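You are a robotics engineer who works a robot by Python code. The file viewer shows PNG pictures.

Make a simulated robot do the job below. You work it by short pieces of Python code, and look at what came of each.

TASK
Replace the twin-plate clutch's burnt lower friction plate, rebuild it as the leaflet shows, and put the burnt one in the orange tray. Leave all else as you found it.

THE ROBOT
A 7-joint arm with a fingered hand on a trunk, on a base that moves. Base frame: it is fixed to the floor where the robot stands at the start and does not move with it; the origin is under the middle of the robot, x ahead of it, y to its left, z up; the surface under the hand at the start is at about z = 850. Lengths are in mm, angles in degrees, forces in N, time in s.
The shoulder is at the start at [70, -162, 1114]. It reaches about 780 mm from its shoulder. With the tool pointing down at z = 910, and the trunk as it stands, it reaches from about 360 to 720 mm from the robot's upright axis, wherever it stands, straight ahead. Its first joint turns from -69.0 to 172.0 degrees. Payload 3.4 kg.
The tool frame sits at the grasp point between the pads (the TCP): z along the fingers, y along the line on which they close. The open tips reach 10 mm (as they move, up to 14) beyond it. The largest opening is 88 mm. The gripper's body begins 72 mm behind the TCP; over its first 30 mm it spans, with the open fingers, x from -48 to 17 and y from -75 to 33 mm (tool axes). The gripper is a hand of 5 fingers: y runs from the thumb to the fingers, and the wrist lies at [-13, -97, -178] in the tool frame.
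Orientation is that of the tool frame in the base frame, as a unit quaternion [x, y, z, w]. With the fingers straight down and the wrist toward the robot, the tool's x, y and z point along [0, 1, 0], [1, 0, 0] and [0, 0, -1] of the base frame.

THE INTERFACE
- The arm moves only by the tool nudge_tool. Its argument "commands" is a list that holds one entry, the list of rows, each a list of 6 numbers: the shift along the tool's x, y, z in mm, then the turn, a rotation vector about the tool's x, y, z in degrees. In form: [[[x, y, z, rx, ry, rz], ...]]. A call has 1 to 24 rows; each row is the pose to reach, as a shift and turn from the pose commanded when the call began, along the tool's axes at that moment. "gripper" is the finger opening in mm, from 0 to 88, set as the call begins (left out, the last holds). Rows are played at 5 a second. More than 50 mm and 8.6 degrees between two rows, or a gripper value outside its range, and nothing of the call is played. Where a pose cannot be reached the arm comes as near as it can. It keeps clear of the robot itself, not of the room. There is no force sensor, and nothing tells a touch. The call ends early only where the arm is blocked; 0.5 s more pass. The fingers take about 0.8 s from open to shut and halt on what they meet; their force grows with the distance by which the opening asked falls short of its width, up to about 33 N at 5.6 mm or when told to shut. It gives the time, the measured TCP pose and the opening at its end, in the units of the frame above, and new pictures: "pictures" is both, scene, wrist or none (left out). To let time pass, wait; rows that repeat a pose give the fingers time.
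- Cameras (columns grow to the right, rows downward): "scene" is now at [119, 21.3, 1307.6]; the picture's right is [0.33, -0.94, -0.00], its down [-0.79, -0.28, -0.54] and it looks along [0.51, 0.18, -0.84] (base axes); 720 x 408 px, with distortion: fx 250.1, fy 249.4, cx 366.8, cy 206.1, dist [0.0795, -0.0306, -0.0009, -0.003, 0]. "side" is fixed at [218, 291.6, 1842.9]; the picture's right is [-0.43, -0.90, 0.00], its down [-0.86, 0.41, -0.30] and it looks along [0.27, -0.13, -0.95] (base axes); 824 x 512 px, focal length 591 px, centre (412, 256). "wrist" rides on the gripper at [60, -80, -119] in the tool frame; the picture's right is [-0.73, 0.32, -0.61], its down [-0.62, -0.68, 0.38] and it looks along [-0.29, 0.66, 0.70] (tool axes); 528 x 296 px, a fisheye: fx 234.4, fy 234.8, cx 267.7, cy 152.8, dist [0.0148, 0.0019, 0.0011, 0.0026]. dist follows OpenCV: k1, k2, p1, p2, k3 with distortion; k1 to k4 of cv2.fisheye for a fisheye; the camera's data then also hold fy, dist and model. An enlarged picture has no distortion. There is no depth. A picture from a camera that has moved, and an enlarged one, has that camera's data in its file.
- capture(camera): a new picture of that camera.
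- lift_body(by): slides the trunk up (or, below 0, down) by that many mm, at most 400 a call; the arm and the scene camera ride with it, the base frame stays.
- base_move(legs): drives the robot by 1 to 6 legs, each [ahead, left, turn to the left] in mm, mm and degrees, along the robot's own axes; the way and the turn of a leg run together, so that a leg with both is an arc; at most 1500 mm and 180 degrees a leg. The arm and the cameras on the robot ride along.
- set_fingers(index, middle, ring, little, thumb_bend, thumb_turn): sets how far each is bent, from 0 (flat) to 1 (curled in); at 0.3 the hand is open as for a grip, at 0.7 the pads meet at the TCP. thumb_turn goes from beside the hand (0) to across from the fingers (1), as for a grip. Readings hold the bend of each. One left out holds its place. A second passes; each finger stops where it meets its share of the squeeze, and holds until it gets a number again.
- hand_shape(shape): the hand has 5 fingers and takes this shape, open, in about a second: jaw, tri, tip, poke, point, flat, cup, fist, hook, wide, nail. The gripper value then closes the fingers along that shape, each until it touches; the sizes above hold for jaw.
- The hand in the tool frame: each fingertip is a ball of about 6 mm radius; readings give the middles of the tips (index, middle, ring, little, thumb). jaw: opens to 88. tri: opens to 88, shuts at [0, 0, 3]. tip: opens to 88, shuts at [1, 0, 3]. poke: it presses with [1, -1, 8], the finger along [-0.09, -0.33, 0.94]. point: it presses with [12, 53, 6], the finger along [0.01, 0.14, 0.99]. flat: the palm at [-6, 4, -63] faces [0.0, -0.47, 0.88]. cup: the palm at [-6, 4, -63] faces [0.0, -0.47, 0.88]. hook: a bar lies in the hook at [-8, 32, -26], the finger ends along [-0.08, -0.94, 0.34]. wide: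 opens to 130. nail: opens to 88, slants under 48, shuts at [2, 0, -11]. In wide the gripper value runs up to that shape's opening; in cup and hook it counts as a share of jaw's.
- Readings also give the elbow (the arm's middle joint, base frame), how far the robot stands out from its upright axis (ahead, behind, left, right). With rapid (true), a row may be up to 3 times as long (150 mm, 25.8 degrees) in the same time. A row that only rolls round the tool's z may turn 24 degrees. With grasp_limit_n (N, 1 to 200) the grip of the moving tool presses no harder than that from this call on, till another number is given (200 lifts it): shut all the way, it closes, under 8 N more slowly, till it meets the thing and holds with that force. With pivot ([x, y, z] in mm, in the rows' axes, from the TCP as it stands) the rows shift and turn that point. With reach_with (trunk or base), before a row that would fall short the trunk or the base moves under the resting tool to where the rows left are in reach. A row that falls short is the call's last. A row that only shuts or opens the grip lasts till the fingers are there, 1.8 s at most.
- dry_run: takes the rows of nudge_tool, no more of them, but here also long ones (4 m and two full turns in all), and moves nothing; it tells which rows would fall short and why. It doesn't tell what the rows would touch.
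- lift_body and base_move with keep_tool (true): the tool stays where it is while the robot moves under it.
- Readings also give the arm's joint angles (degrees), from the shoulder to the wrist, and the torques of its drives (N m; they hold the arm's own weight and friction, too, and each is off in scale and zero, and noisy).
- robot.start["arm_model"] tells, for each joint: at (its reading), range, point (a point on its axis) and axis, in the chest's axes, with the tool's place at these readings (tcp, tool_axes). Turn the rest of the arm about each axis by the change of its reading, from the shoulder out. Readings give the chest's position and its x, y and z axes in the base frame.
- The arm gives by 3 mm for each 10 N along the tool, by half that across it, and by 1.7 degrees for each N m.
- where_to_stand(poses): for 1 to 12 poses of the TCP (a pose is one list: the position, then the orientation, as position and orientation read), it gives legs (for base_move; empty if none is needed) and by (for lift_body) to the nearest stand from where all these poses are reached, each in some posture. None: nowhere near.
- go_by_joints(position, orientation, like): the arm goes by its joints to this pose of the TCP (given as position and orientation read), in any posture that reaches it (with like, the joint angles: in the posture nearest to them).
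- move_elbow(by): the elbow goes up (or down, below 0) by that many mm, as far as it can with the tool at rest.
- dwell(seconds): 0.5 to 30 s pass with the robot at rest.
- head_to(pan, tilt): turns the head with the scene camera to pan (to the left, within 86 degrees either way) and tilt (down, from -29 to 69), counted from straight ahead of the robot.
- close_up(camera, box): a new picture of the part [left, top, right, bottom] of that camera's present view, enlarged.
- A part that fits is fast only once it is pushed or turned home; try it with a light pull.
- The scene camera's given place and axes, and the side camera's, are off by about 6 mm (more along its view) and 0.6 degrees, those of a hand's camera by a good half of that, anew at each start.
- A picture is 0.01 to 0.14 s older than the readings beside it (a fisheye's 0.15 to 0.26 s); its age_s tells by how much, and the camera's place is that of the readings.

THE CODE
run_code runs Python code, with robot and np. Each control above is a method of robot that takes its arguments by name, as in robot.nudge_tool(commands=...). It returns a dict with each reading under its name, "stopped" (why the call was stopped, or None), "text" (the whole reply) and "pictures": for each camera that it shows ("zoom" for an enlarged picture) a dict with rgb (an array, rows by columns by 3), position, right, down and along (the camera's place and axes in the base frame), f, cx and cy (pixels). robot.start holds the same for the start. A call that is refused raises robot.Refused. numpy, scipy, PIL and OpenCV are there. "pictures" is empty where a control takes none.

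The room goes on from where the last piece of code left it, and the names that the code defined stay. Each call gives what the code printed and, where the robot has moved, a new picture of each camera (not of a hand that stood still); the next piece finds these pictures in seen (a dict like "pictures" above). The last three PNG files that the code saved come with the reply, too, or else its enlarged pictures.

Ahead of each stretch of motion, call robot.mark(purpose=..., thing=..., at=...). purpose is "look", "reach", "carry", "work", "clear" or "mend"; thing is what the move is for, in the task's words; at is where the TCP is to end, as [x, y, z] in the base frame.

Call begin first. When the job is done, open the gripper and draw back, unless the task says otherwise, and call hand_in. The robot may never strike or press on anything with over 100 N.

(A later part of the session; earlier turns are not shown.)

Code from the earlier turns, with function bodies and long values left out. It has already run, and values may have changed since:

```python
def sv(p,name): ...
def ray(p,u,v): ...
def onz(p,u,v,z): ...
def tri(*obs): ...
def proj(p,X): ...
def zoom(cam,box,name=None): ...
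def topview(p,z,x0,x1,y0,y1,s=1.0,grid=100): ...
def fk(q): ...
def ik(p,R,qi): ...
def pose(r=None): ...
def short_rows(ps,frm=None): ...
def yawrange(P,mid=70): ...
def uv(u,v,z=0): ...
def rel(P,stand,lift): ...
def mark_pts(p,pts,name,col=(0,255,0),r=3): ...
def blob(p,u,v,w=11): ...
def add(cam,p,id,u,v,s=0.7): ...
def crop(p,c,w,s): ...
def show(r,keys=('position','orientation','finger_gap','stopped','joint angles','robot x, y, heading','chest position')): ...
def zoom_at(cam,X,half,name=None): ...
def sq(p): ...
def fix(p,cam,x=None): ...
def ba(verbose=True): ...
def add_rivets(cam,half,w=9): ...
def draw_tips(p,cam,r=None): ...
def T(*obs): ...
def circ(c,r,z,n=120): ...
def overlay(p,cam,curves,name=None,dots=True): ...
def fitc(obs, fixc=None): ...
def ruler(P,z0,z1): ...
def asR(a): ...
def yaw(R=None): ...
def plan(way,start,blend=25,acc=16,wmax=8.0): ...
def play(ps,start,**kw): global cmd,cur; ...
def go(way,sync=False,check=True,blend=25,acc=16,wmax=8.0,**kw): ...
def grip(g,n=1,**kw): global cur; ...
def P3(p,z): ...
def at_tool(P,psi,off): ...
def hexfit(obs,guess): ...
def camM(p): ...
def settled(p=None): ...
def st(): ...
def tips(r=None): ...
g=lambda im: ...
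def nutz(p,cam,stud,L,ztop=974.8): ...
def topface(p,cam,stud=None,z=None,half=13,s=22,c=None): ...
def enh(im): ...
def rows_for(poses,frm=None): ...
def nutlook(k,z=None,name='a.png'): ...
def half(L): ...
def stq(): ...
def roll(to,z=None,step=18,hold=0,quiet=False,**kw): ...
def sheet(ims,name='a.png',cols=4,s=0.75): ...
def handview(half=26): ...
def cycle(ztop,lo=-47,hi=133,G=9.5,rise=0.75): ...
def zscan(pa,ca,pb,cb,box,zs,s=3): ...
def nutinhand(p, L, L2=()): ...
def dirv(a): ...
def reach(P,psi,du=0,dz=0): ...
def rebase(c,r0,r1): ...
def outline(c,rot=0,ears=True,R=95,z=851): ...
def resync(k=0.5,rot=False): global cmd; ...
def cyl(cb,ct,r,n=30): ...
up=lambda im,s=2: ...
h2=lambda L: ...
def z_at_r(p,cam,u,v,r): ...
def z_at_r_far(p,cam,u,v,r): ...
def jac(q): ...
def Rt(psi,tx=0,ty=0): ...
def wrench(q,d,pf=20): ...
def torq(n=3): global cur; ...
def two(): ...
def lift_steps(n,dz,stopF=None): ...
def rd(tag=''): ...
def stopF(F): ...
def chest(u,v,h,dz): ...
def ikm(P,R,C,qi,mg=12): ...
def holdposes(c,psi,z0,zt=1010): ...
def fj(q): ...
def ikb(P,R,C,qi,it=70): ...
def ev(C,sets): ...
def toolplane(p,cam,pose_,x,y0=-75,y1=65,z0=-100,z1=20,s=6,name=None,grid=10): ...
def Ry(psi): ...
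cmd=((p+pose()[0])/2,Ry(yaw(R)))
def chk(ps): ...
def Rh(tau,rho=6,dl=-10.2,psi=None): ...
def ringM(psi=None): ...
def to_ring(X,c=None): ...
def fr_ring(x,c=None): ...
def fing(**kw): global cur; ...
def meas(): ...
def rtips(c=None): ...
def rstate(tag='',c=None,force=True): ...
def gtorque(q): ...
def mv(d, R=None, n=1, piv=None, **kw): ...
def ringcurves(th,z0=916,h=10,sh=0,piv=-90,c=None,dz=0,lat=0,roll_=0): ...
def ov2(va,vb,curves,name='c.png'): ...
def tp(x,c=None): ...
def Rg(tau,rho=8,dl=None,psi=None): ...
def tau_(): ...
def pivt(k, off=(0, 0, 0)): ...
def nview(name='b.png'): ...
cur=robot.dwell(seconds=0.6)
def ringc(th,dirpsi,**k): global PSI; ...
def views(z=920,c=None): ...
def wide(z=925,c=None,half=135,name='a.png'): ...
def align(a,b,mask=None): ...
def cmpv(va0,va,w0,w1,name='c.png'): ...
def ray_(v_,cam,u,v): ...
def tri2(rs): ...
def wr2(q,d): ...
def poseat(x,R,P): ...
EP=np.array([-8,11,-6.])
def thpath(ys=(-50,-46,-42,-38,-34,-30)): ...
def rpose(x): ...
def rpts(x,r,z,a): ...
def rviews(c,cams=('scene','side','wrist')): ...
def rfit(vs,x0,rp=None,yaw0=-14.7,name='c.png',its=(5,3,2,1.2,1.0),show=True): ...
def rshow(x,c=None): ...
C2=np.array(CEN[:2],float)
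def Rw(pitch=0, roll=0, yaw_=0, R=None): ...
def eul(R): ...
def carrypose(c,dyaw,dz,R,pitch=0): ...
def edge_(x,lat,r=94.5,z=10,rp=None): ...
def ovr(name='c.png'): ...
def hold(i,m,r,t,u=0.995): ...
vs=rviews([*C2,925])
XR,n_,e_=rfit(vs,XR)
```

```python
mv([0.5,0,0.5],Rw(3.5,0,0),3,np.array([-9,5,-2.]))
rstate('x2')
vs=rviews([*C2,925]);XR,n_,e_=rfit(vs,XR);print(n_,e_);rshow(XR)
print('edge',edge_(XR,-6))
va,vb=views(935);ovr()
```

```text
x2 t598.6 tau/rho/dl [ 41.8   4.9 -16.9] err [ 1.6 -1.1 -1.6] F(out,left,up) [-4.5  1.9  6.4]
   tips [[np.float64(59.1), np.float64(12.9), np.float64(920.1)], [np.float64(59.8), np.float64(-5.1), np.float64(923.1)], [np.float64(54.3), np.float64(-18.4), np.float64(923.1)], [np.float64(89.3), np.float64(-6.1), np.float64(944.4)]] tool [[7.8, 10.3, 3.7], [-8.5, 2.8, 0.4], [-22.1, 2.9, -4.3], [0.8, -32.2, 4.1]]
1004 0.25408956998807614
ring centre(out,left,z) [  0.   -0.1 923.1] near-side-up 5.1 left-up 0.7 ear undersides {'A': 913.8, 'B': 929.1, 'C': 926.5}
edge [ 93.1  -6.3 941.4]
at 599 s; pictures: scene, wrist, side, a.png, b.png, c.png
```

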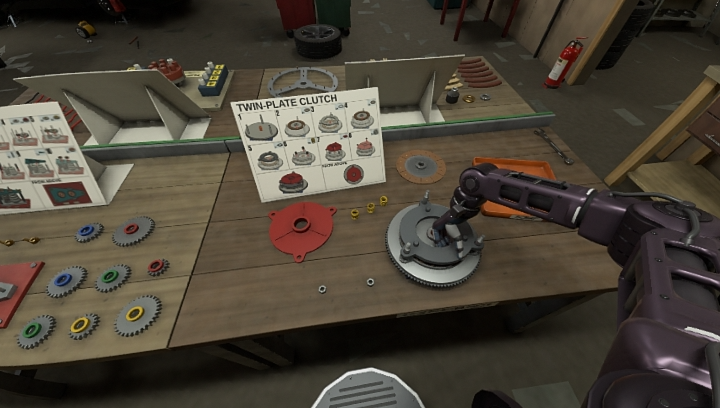

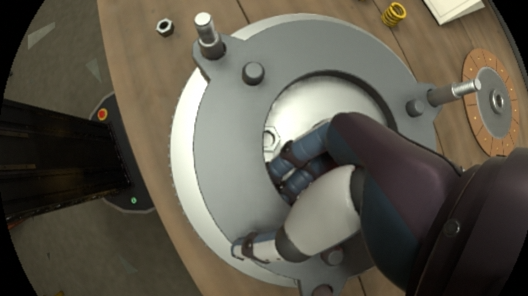

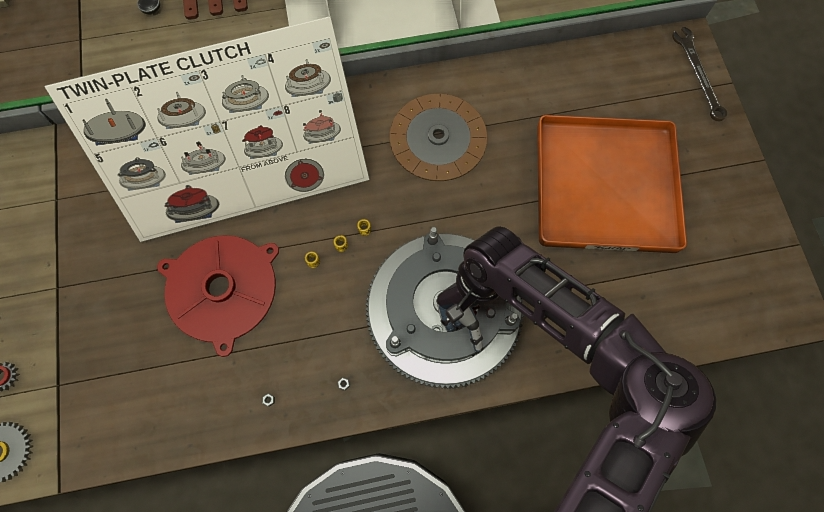

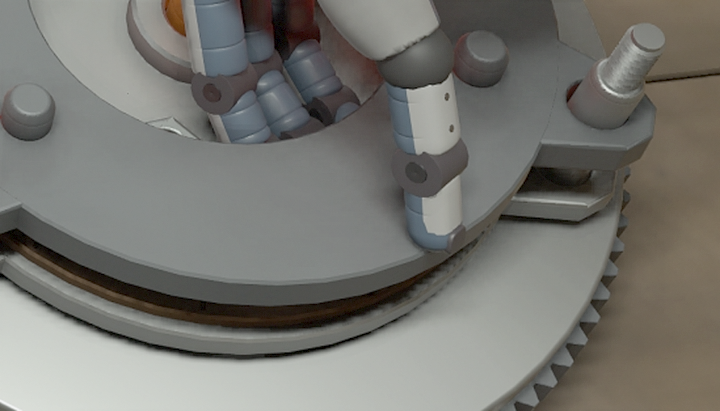

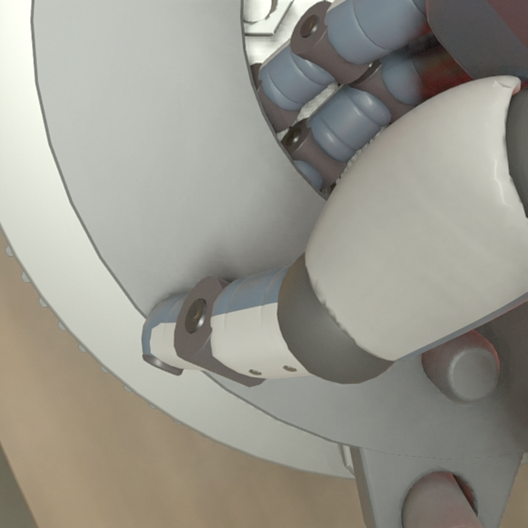

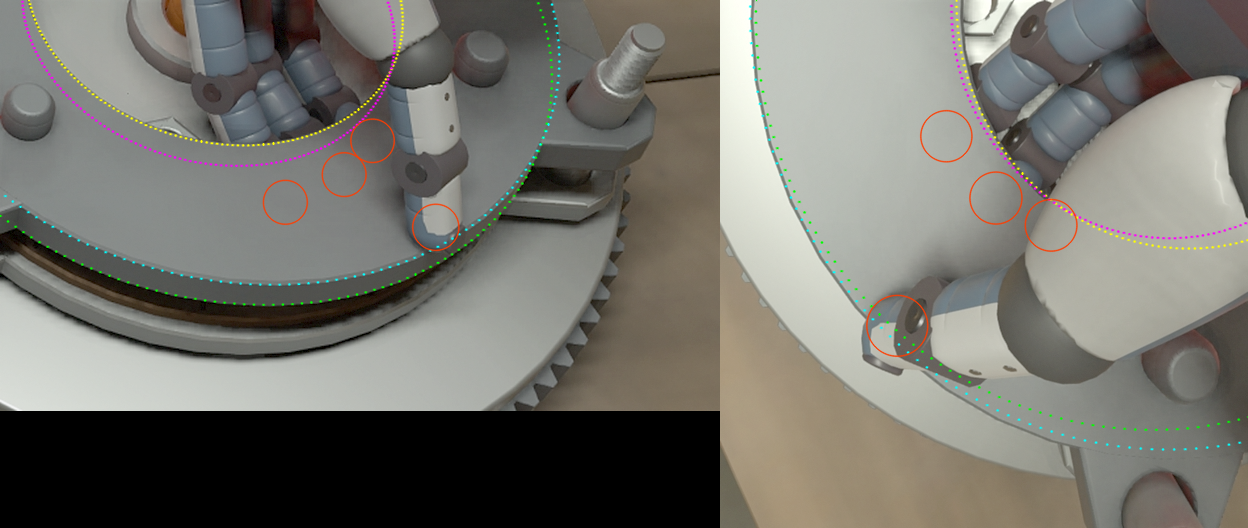

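```python
mv([1.5,0,2],Rw(-8,0,0),5,EP)
rstate('y1')
vs=rviews([*C2,925]);XR,n_,e_=rfit(vs,XR);print(n_,e_);rshow(XR)
print('edge',edge_(XR,-6))
va,vb=views(935);ovr()
```

```text
y1 t600.0 tau/rho/dl [ 36.    4.5 -17.1] err [-1.1  0.7 -2.5] F(out,left,up) [-3.3 -0.1  9.2]
   tips [[np.float64(58.4), np.float64(12.8), np.float64(919.7)], [np.float64(58.7), np.float64(-6.2), np.float64(921.5)], [np.float64(52.9), np.float64(-19.0), np.float64(921.5)], [np.float64(91.6), np.float64(-5.3), np.float64(942.7)]] tool [[6.2, 9.2, 3.9], [-11.5, 2.4, 1.1], [-24.8, 3.2, -3.3], [0.7, -34.7, 3.4]]
1028 0.24743922752403036
ring centre(out,left,z) [  0.4   0.5 924.7] near-side-up 3.6 left-up 3.9 ear undersides {'A': 916.3, 'B': 924.6, 'C': 933.3}
edge [ 93.9  -6.4 940.2]
at 600 s; pictures: scene, wrist, side, a.png, b.png, c.png
```

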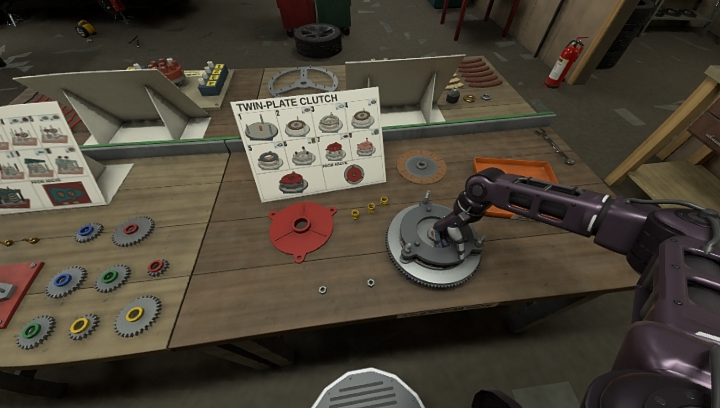

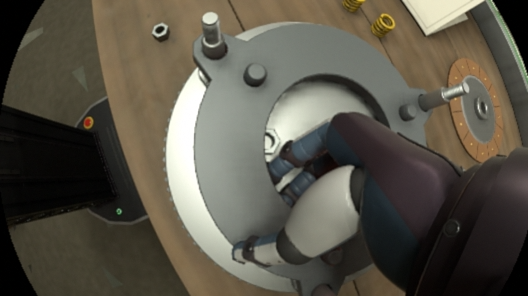

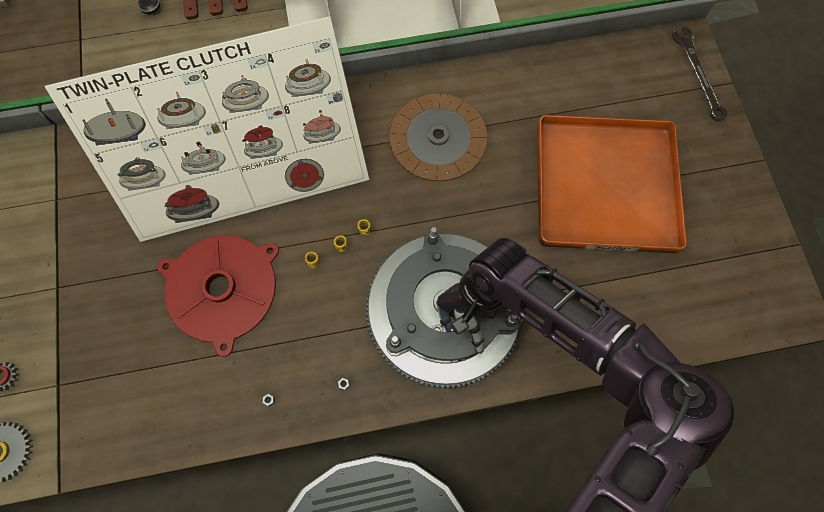

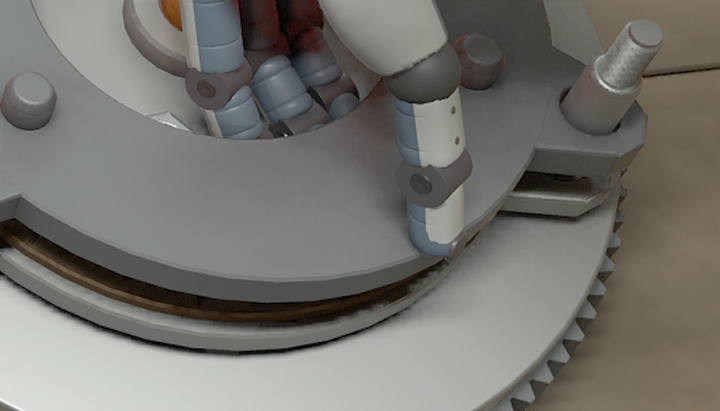

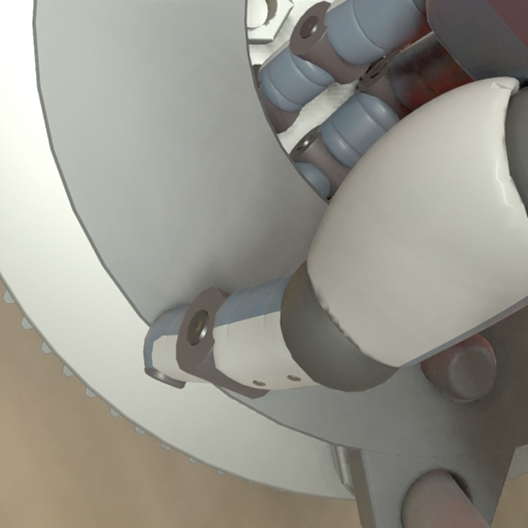

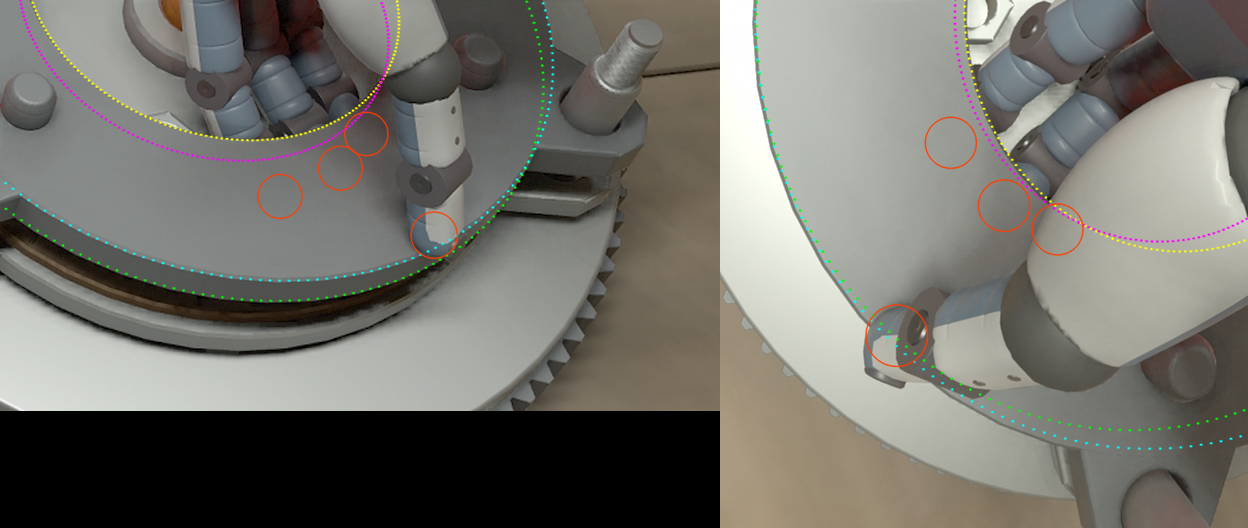

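```python
hold(.745,.775,.80,.63)
rstate('y2')
mv([1,0,4],Rw(-2,-3.5,0),4,EP)
rstate('y3')
vs=rviews([*C2,925]);XR,n_,e_=rfit(vs,XR+[0,0,2,1,-2]);print(n_,e_);rshow(XR)
print('edge',edge_(XR,-6))
va,vb=views(935);ovr()
```

```text
600.8 bend [0.7, 0.73, 0.73, 1.0, 0.47, 0.99] tips [[4.5, 7.1, 2.4], [-7.7, 1.1, -1.0], [-23.0, 0.9, -4.4], [0.6, -38.5, 1.3]] None
y2 t600.8 tau/rho/dl [ 34.7   4.5 -17.3] err [-1.9  0.2 -3.1] F(out,left,up) [-0.5 -1.7 13.8]
   tips [[np.float64(57.9), np.float64(10.0), np.float64(921.2)], [np.float64(58.3), np.float64(-3.6), np.float64(924.3)], [np.float64(53.5), np.float64(-18.5), np.float64(923.6)], [np.float64(92.9), np.float64(-7.3), np.float64(945.1)]] tool [[4.5, 7.1, 2.4], [-7.7, 1.1, -1.0], [-23.0, 0.9, -4.4], [0.6, -38.5, 1.3]]
y3 t601.9 tau/rho/dl [ 32.5   1.8 -15.3] err [-0.7  0.6 -6.5] F(out,left,up) [-0.7 -4.1 19.9]
   tips [[np.float64(60.1), np.float64(12.7), np.float64(920.3)], [np.float64(61.4), np.float64(-3.7), np.float64(923.4)], [np.float64(54.3), np.float64(-17.8), np.float64(923.4)], [np.float64(95.7), np.float64(-8.0), np.float64(943.8)]] tool [[6.8, 8.0, 2.9], [-8.2, 1.0, 0.5], [-23.2, 3.1, -3.7], [-1.9, -38.6, 1.6]]
978 0.26283357952924385
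ring centre(out,left,z) [  0.    0.2 923.5] near-side-up 5.1 left-up 0.8 ear undersides {'A': 914.1, 'B': 929.5, 'C': 927.1}
edge [ 93.1  -6.  941.9]
at 602 s; pictures: scene, wrist, side, a.png, b.png, c.png
```

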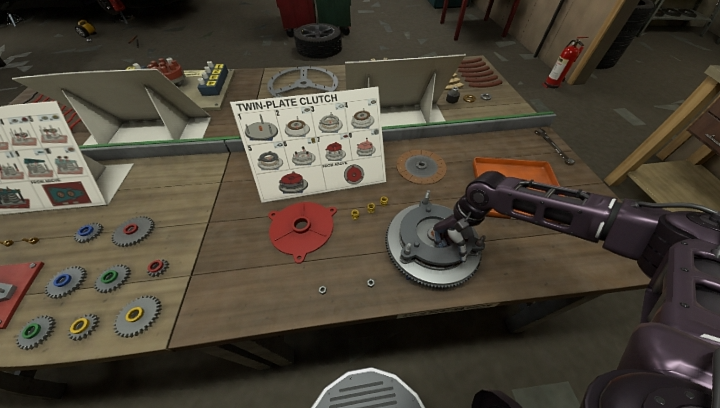

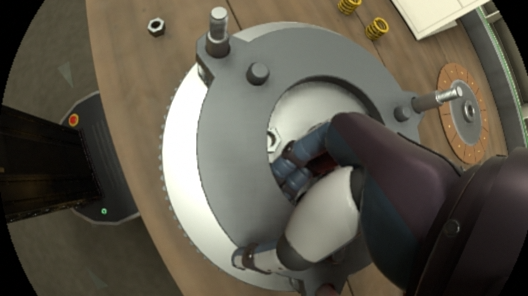

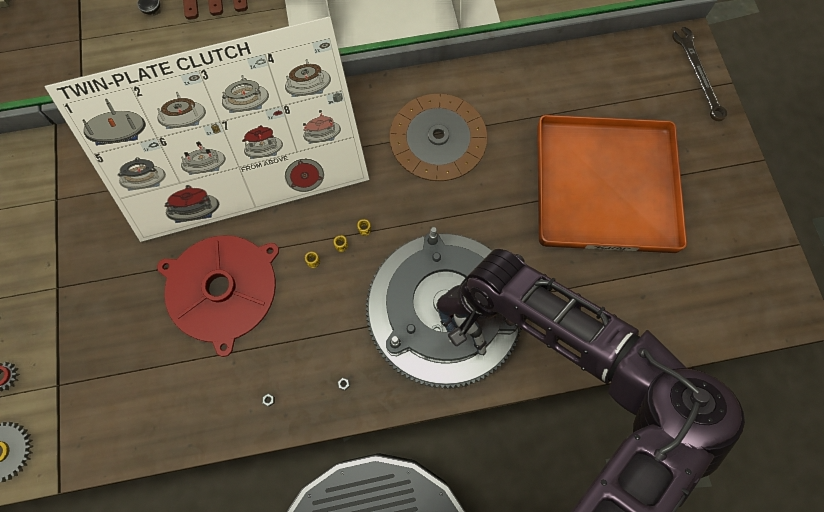

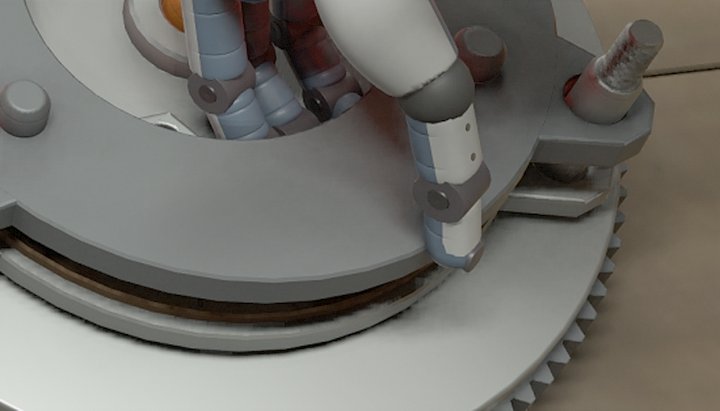

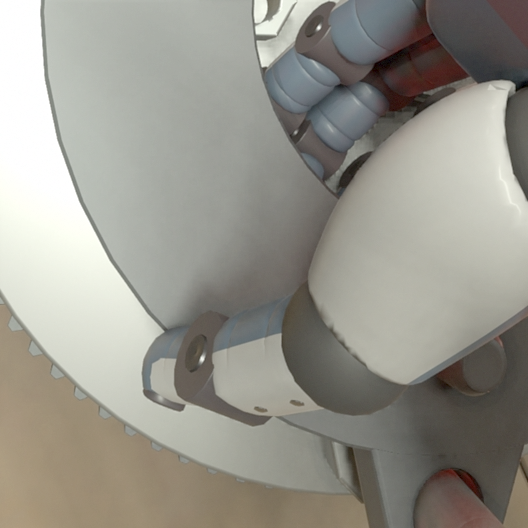

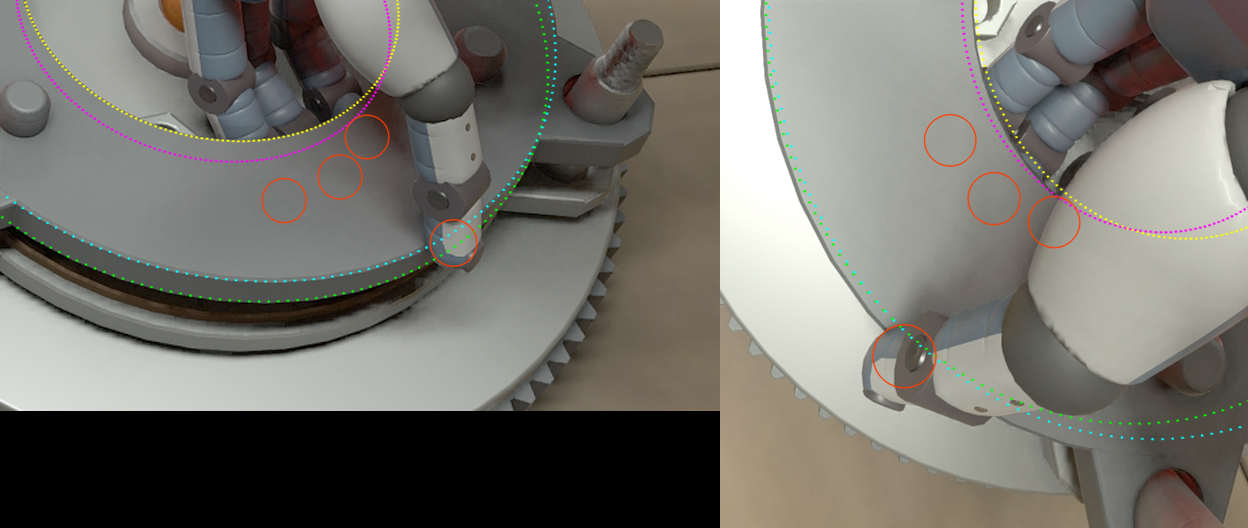

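```python
robot.mark(purpose='mend',thing='pressure ring',at=[float(x) for x in cmd[0]+[0,0,-6]])
mv([-2.5,-0.5,-6],Rw(10,0,0),6,EP)
rstate('z1')
vs=rviews([*C2,925]);XR,n_,e_=rfit(vs,XR);print(n_,e_);rshow(XR)
print('edge',edge_(XR,-6))
va,vb=views(935);ovr()
```

```text
z1 t603.5 tau/rho/dl [ 40.9   1.5 -15.8] err [ 2.3  0.3 -3.3] F(out,left,up) [-5.2 -3.2 14.3]
   tips [[np.float64(61.1), np.float64(7.7), np.float64(923.4)], [np.float64(60.1), np.float64(-3.7), np.float64(924.9)], [np.float64(55.4), np.float64(-17.1), np.float64(924.2)], [np.float64(89.3), np.float64(-9.0), np.float64(946.6)]] tool [[3.6, 4.3, -0.1], [-7.3, 0.9, -2.2], [-21.2, 1.2, -5.1], [-2.6, -35.4, 0.4]]
1001 0.21253519589134767
ring centre(out,left,z) [  0.4   0.6 925.1] near-side-up 5.3 left-up 0.8 ear undersides {'A': 915.4, 'B': 931.1, 'C': 928.8}
edge [ 93.4  -5.6 943.6]
at 604 s; pictures: scene, wrist, side, a.png, b.png, c.png
```

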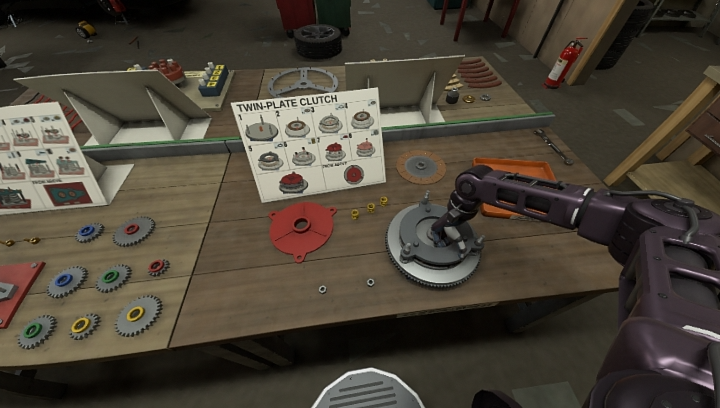

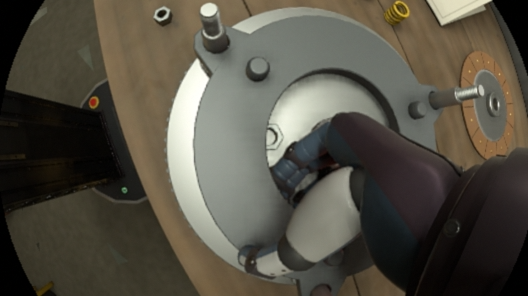

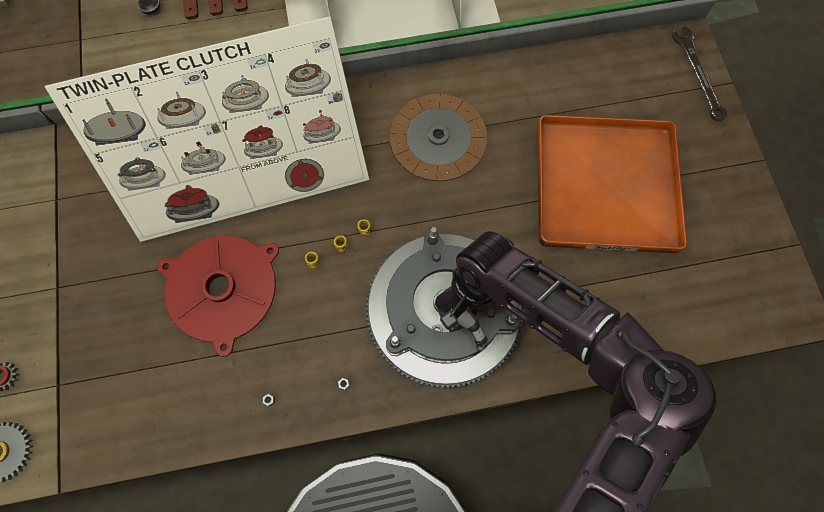

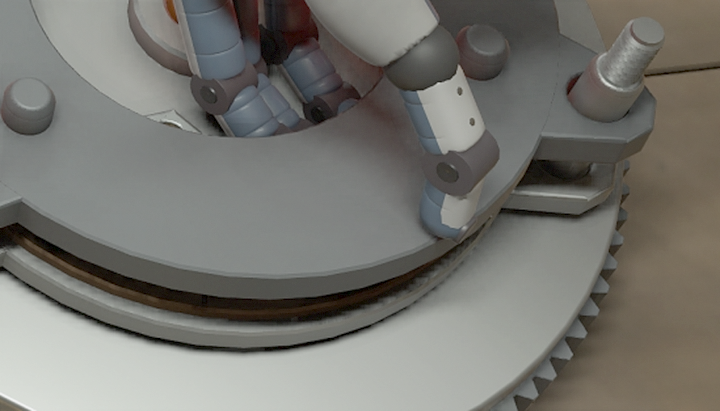

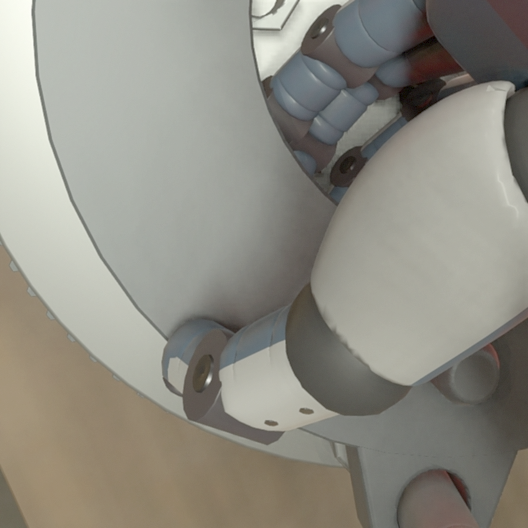

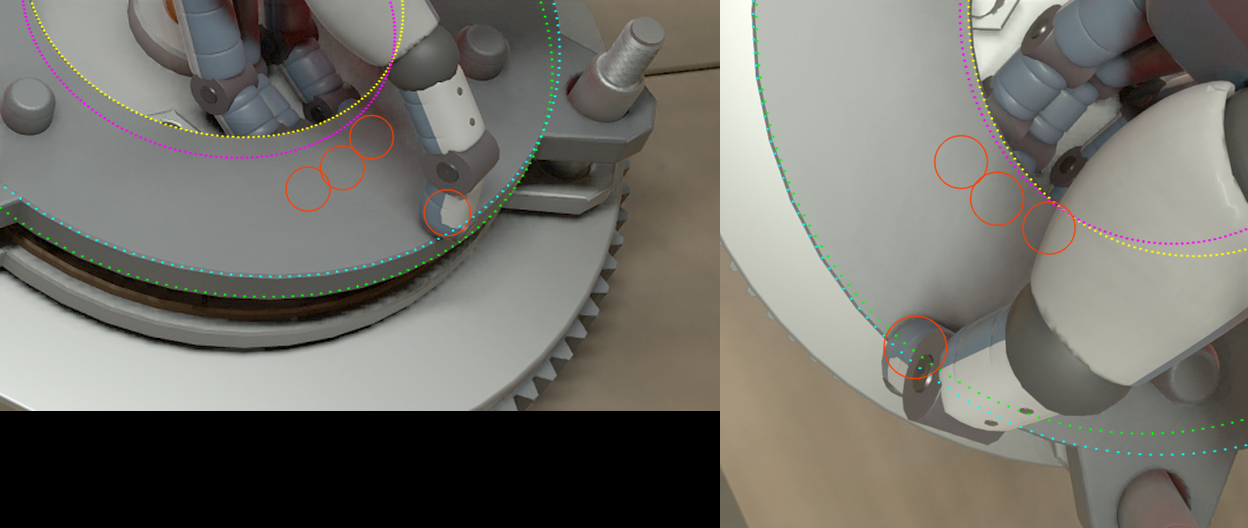

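```python
mv([1,0,-2.5],Rw(0.5,0,0),2,EP)
print(cur['bend'])
hold(.745,.75,.76,.62,0.99)
rstate('z2')
vs=rviews([*C2,925]);XR,n_,e_=rfit(vs,XR);print(n_,e_);rshow(XR)
print('edge',edge_(XR,-6))
va,vb=views(935);ovr()
```

```text
[0.73, 0.73, 0.73, 1.0, 0.4, 1.0]
605.0 bend [0.72, 0.74, 0.74, 1.0, 0.49, 0.99] tips [[6.7, 3.3, 1.5], [-8.4, -3.6, -1.8], [-22.2, -1.6, -5.8], [0.2, -37.2, 2.1]] None
z2 t605.0 tau/rho/dl [ 42.5   1.3 -15.9] err [-0.9  0.  -1. ] F(out,left,up) [-3.9 -2.2  6.5]
   tips [[np.float64(61.3), np.float64(10.2), np.float64(923.3)], [np.float64(61.2), np.float64(-6.2), np.float64(927.1)], [np.float64(54.5), np.float64(-19.1), np.float64(926.0)], [np.float64(89.4), np.float64(-7.1), np.float64(947.6)]] tool [[6.7, 3.3, 1.5], [-8.4, -3.6, -1.8], [-22.2, -1.6, -5.8], [0.2, -37.2, 2.1]]
1013 0.2196471557009976
ring centre(out,left,z) [  0.1  -0.4 925.2] near-side-up 5.5 left-up -0.2 ear undersides {'A': 915.8, 'B': 932.9, 'C': 927.1}
edge [ 93.   -6.3 944.2]
at 605 s; pictures: scene, wrist, side, a.png, b.png, c.png
```

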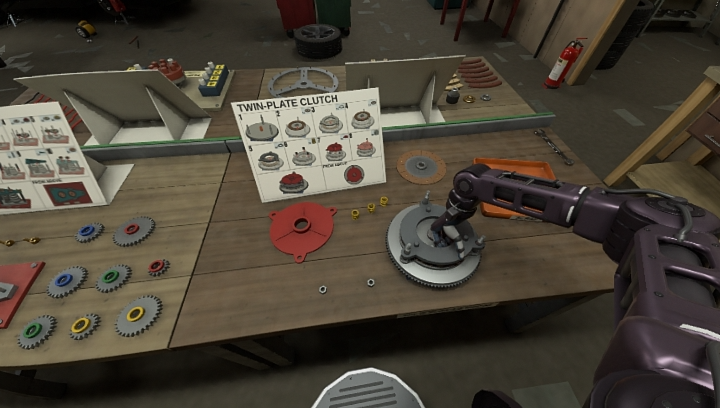

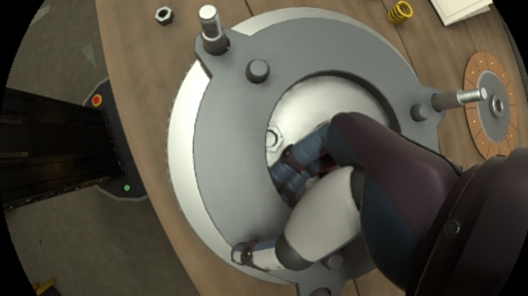

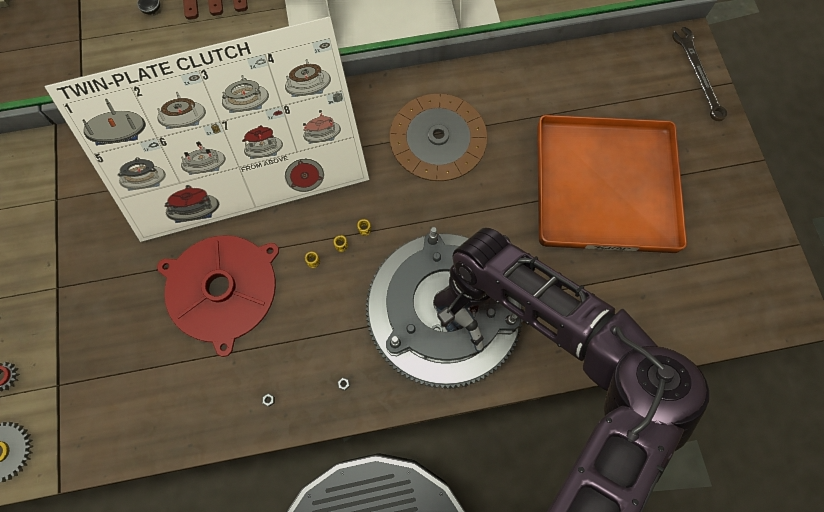

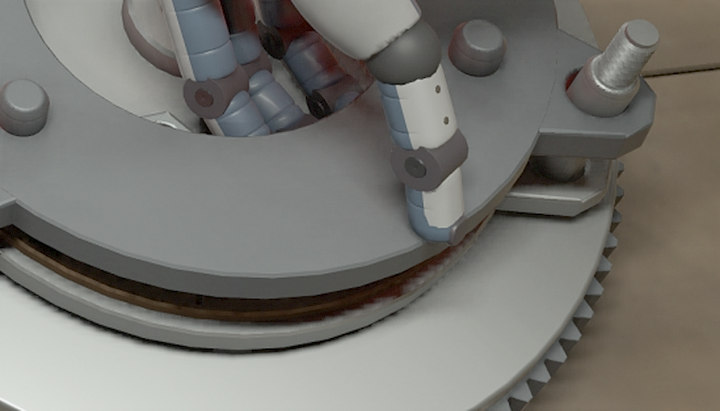

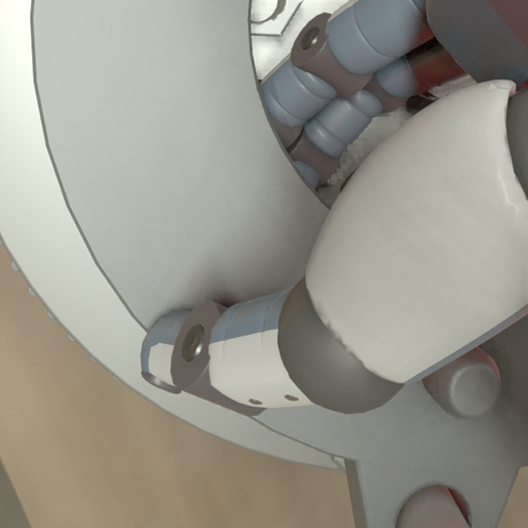

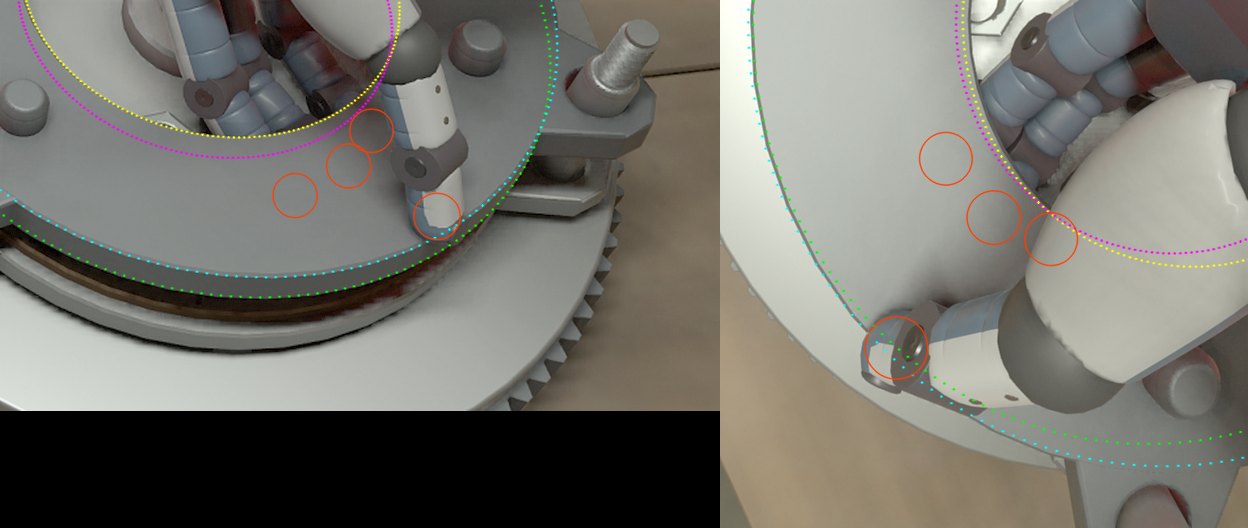

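```python
robot.mark(purpose='carry',thing='pressure ring',at=[float(x) for x in cmd[0]+[0,0,10]])
def look(dx=None,e=True):
    global vs,XR,va,vb
    vs=rviews(XR[:3]);XR,n_,e_=rfit(vs,XR+(np.zeros(5) if dx is None else np.array(dx)));print(n_,round(e_,2),end=' ');rshow(XR)
    if e: print('edge',edge_(XR,-6))
    va,vb=views(XR[2]+10,XR[:2]);ovr()
mv([1.5,0,2],Rw(-8.5,0,0),5,EP)
rstate('a1');look([0,0,0,1,0])
```

```text
a1 t606.5 tau/rho/dl [ 35.2   1.4 -15.5] err [-0.6 -0.  -0.4] F(out,left,up) [-4.9 -0.1  7.8]
   tips [[np.float64(59.4), np.float64(5.4), np.float64(920.6)], [np.float64(58.2), np.float64(-5.2), np.float64(921.9)], [np.float64(54.9), np.float64(-18.0), np.float64(922.4)], [np.float64(92.0), np.float64(-7.6), np.float64(942.4)]] tool [[0.7, 6.9, 1.8], [-9.5, 4.2, -0.2], [-22.4, 3.2, -2.8], [-1.3, -34.4, 2.5]]
994 0.26 ring centre(out,left,z) [  0.1  -0.1 923.8] near-side-up 3.5 left-up 2.6 ear undersides {'A': 916.2, 'B': 925.2, 'C': 929.9}
edge [ 93.7  -6.7 939.2]
at 607 s; pictures: scene, wrist, side, a.png, b.png, c.png
```

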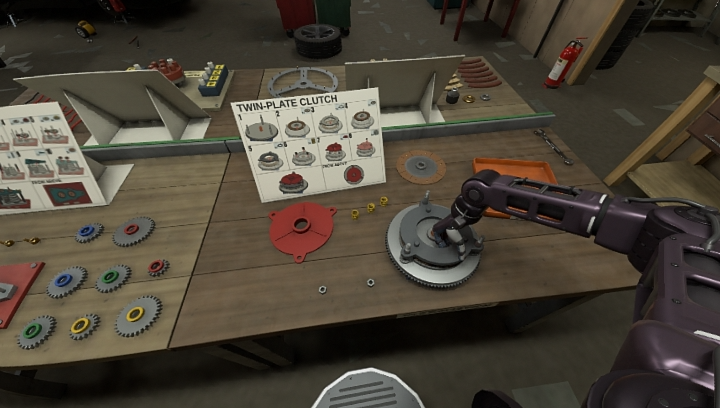

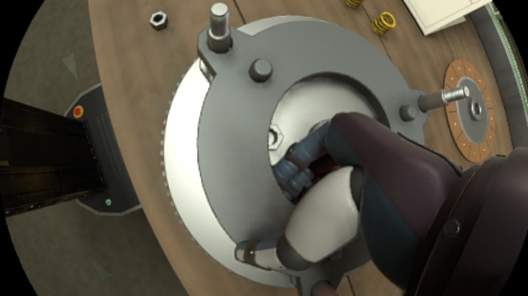

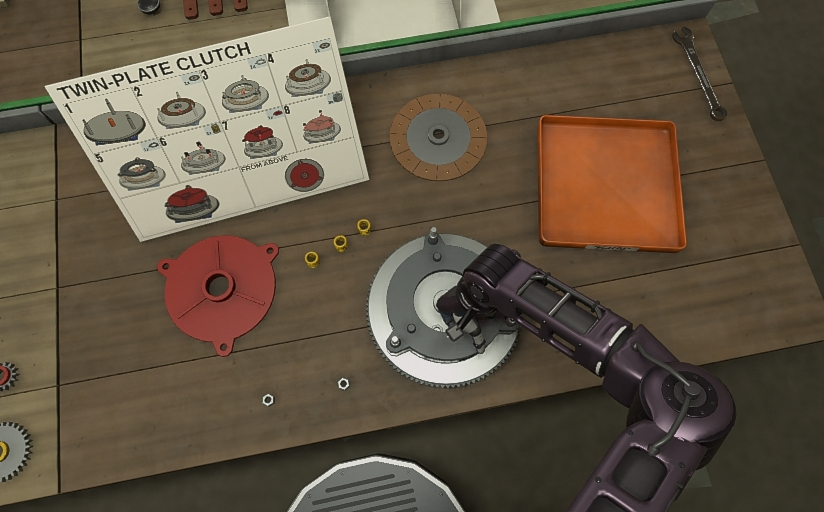

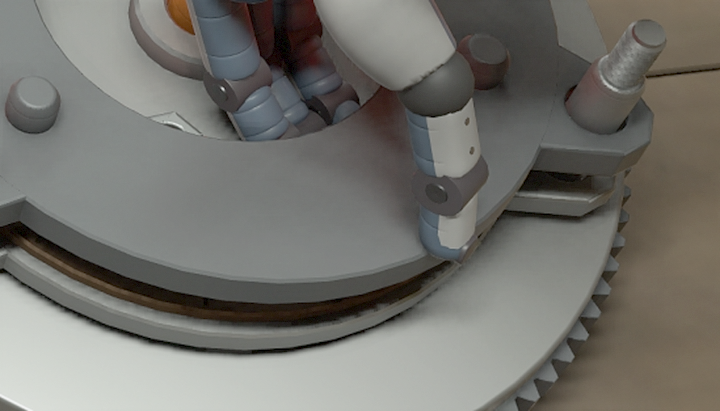

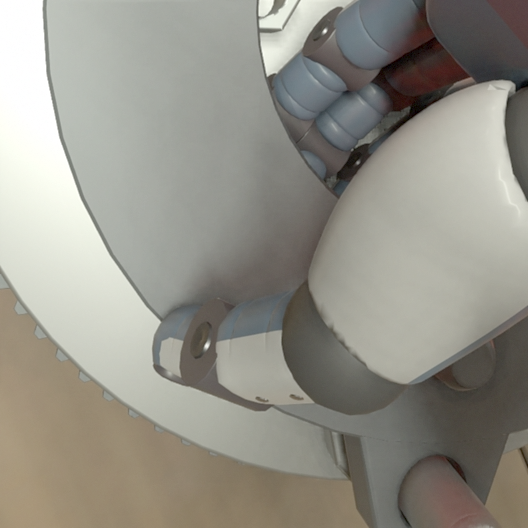

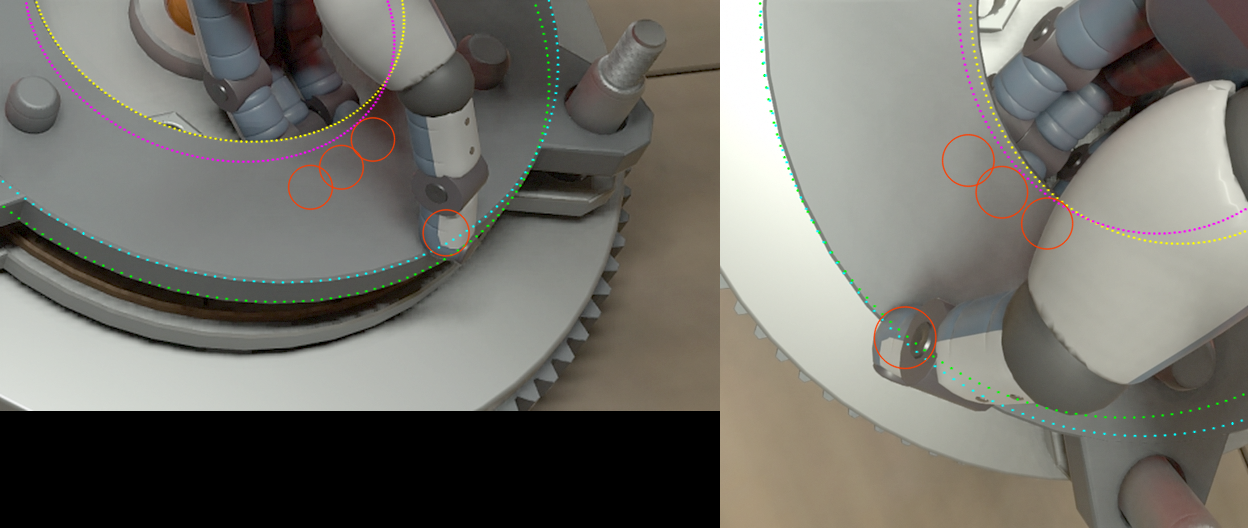

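```python
mv([1,0,4.5],Rw(-3.5,0,0),3,EP)
rstate('a2');look([0,0,1,1,-1])
```

```text
a2 t607.7 tau/rho/dl [ 31.1   1.3 -15.7] err [-2.3  0.7 -5.9] F(out,left,up) [ 0.3 -2.  21.2]
   tips [[np.float64(60.6), np.float64(6.2), np.float64(924.5)], [np.float64(59.7), np.float64(-5.5), np.float64(924.5)], [np.float64(56.4), np.float64(-18.3), np.float64(925.2)], [np.float64(97.8), np.float64(-8.0), np.float64(942.3)]] tool [[2.1, 2.5, -1.7], [-9.3, 0.1, -2.4], [-22.3, -1.0, -5.0], [-0.5, -40.9, 1.9]]
1006 0.23 ring centre(out,left,z) [  0.1  -0.1 925.1] near-side-up 5.1 left-up 0.4 ear undersides {'A': 915.9, 'B': 931.6, 'C': 927.9}
edge [ 93.1  -6.2 943.5]
at 608 s; pictures: scene, wrist, side, a.png, b.png, c.png
```

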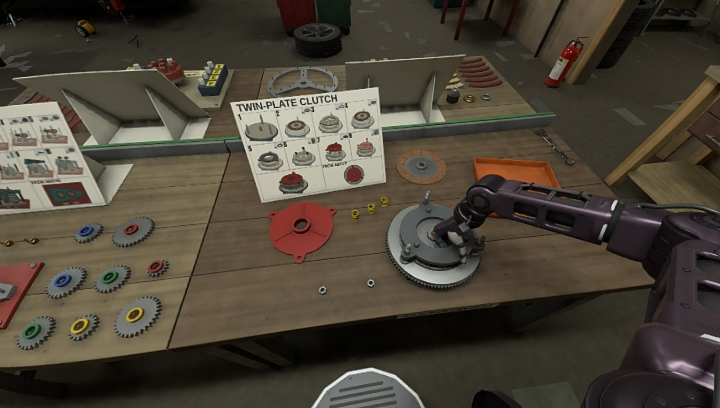

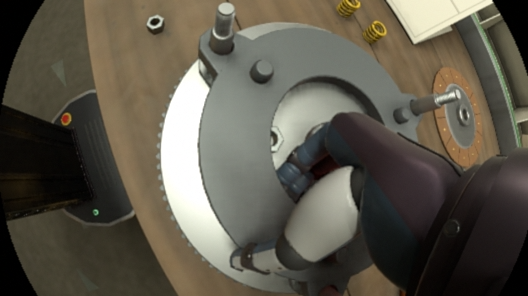

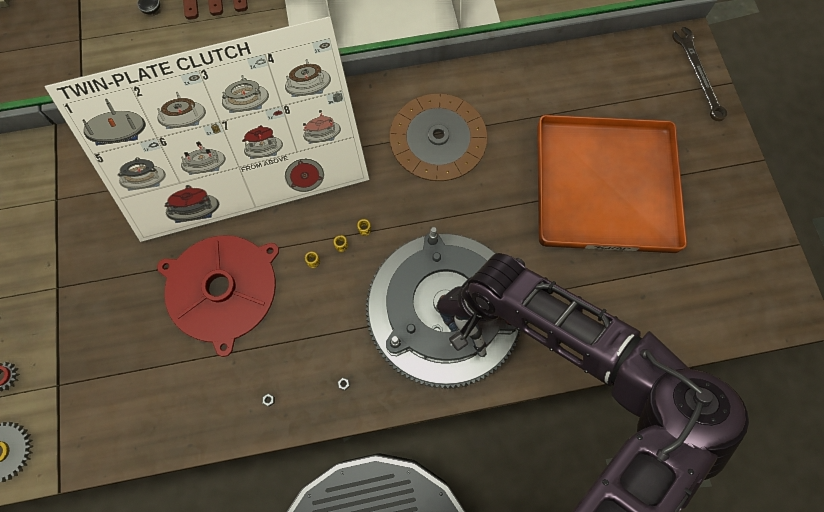

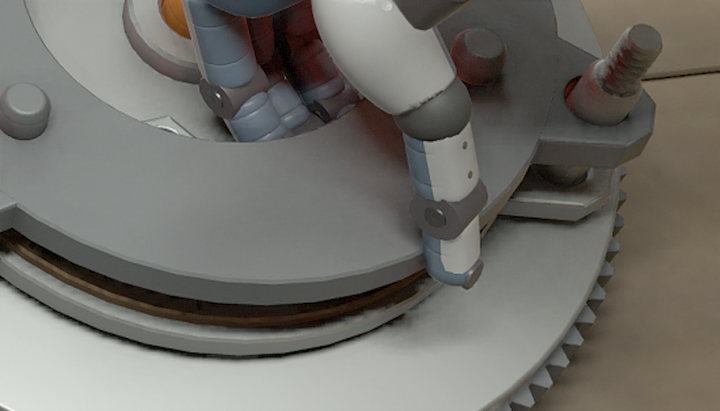

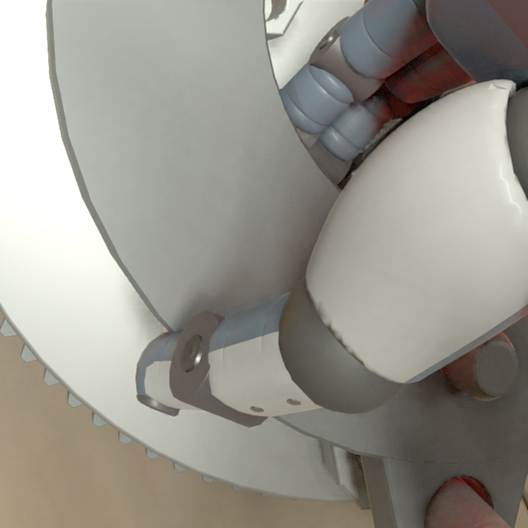

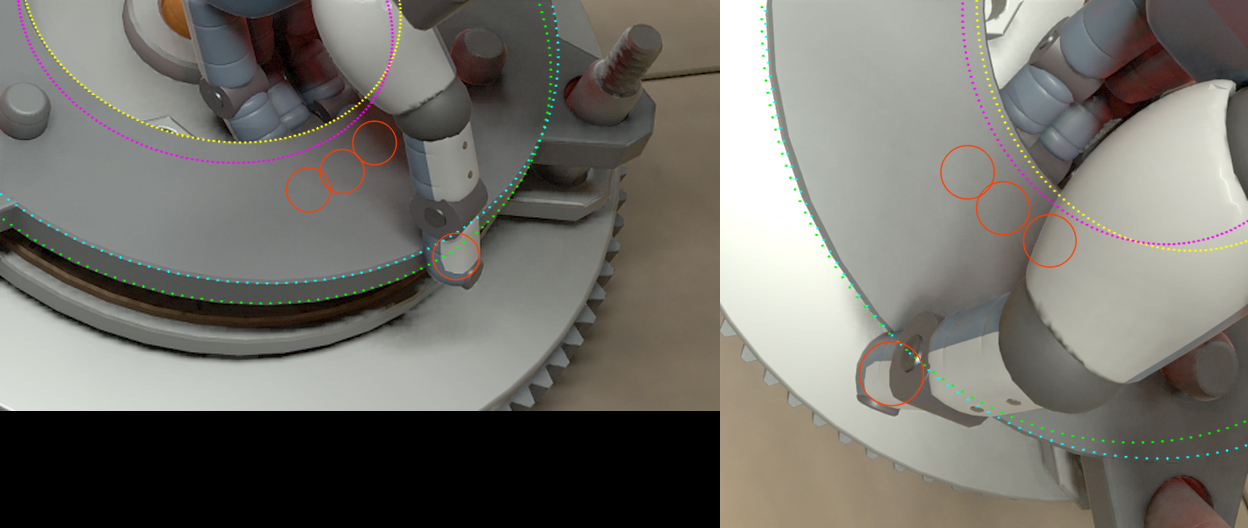

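```python
robot.mark(purpose='mend',thing='pressure ring',at=[float(x) for x in cmd[0]+[0,0,-6]])
print('cmd',to_ring(cmd[0]).round(1),'meas',to_ring(meas()[0]).round(1),eul(cmd[1]))
mv([-1,0,-5.5],Rw(4,0,0),4,EP)
hold(.705,.708,.715,.34,1.0)
rstate('b1');print('cmd',to_ring(cmd[0]).round(1),'meas',to_ring(meas()[0]).round(1),eul(cmd[1]))
look()
```

```text
cmd [ 65.4   2.8 929.8] meas [ 63.1   3.5 923.9] [ 30.2   1.5 -15.6]
610.4 bend [0.69, 0.71, 0.72, 1.0, 0.3, 0.97] tips [[1.1, 6.9, 3.6], [-10.8, 4.0, 1.9], [-22.2, 2.4, -2.2], [-0.1, -50.4, 0.7]] None
b1 t610.4 tau/rho/dl [ 34.1   1.4 -15.7] err [-2.8  0.   1.1] F(out,left,up) [ 2.7 -0.9  0.2]
   tips [[np.float64(58.2), np.float64(5.9), np.float64(919.9)], [np.float64(57.1), np.float64(-6.4), np.float64(920.9)], [np.float64(53.7), np.float64(-17.9), np.float64(923.2)], [np.float64(102.2), np.float64(-10.8), np.float64(952.8)]] tool [[1.1, 6.9, 3.6], [-10.8, 4.0, 1.9], [-22.2, 2.4, -2.2], [-0.1, -50.4, 0.7]]
cmd [ 64.3   2.8 925.3] meas [ 61.5   2.9 926.4] [ 34.2   1.5 -15.6]
999 0.21 ring centre(out,left,z) [  0.3   0.1 924. ] near-side-up 5.2 left-up 0.5 ear undersides {'A': 914.5, 'B': 930.4, 'C': 927.0}
edge [ 93.3  -6.  942.5]
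at 610 s; pictures: scene, wrist, side, a.png, b.png, c.png
```

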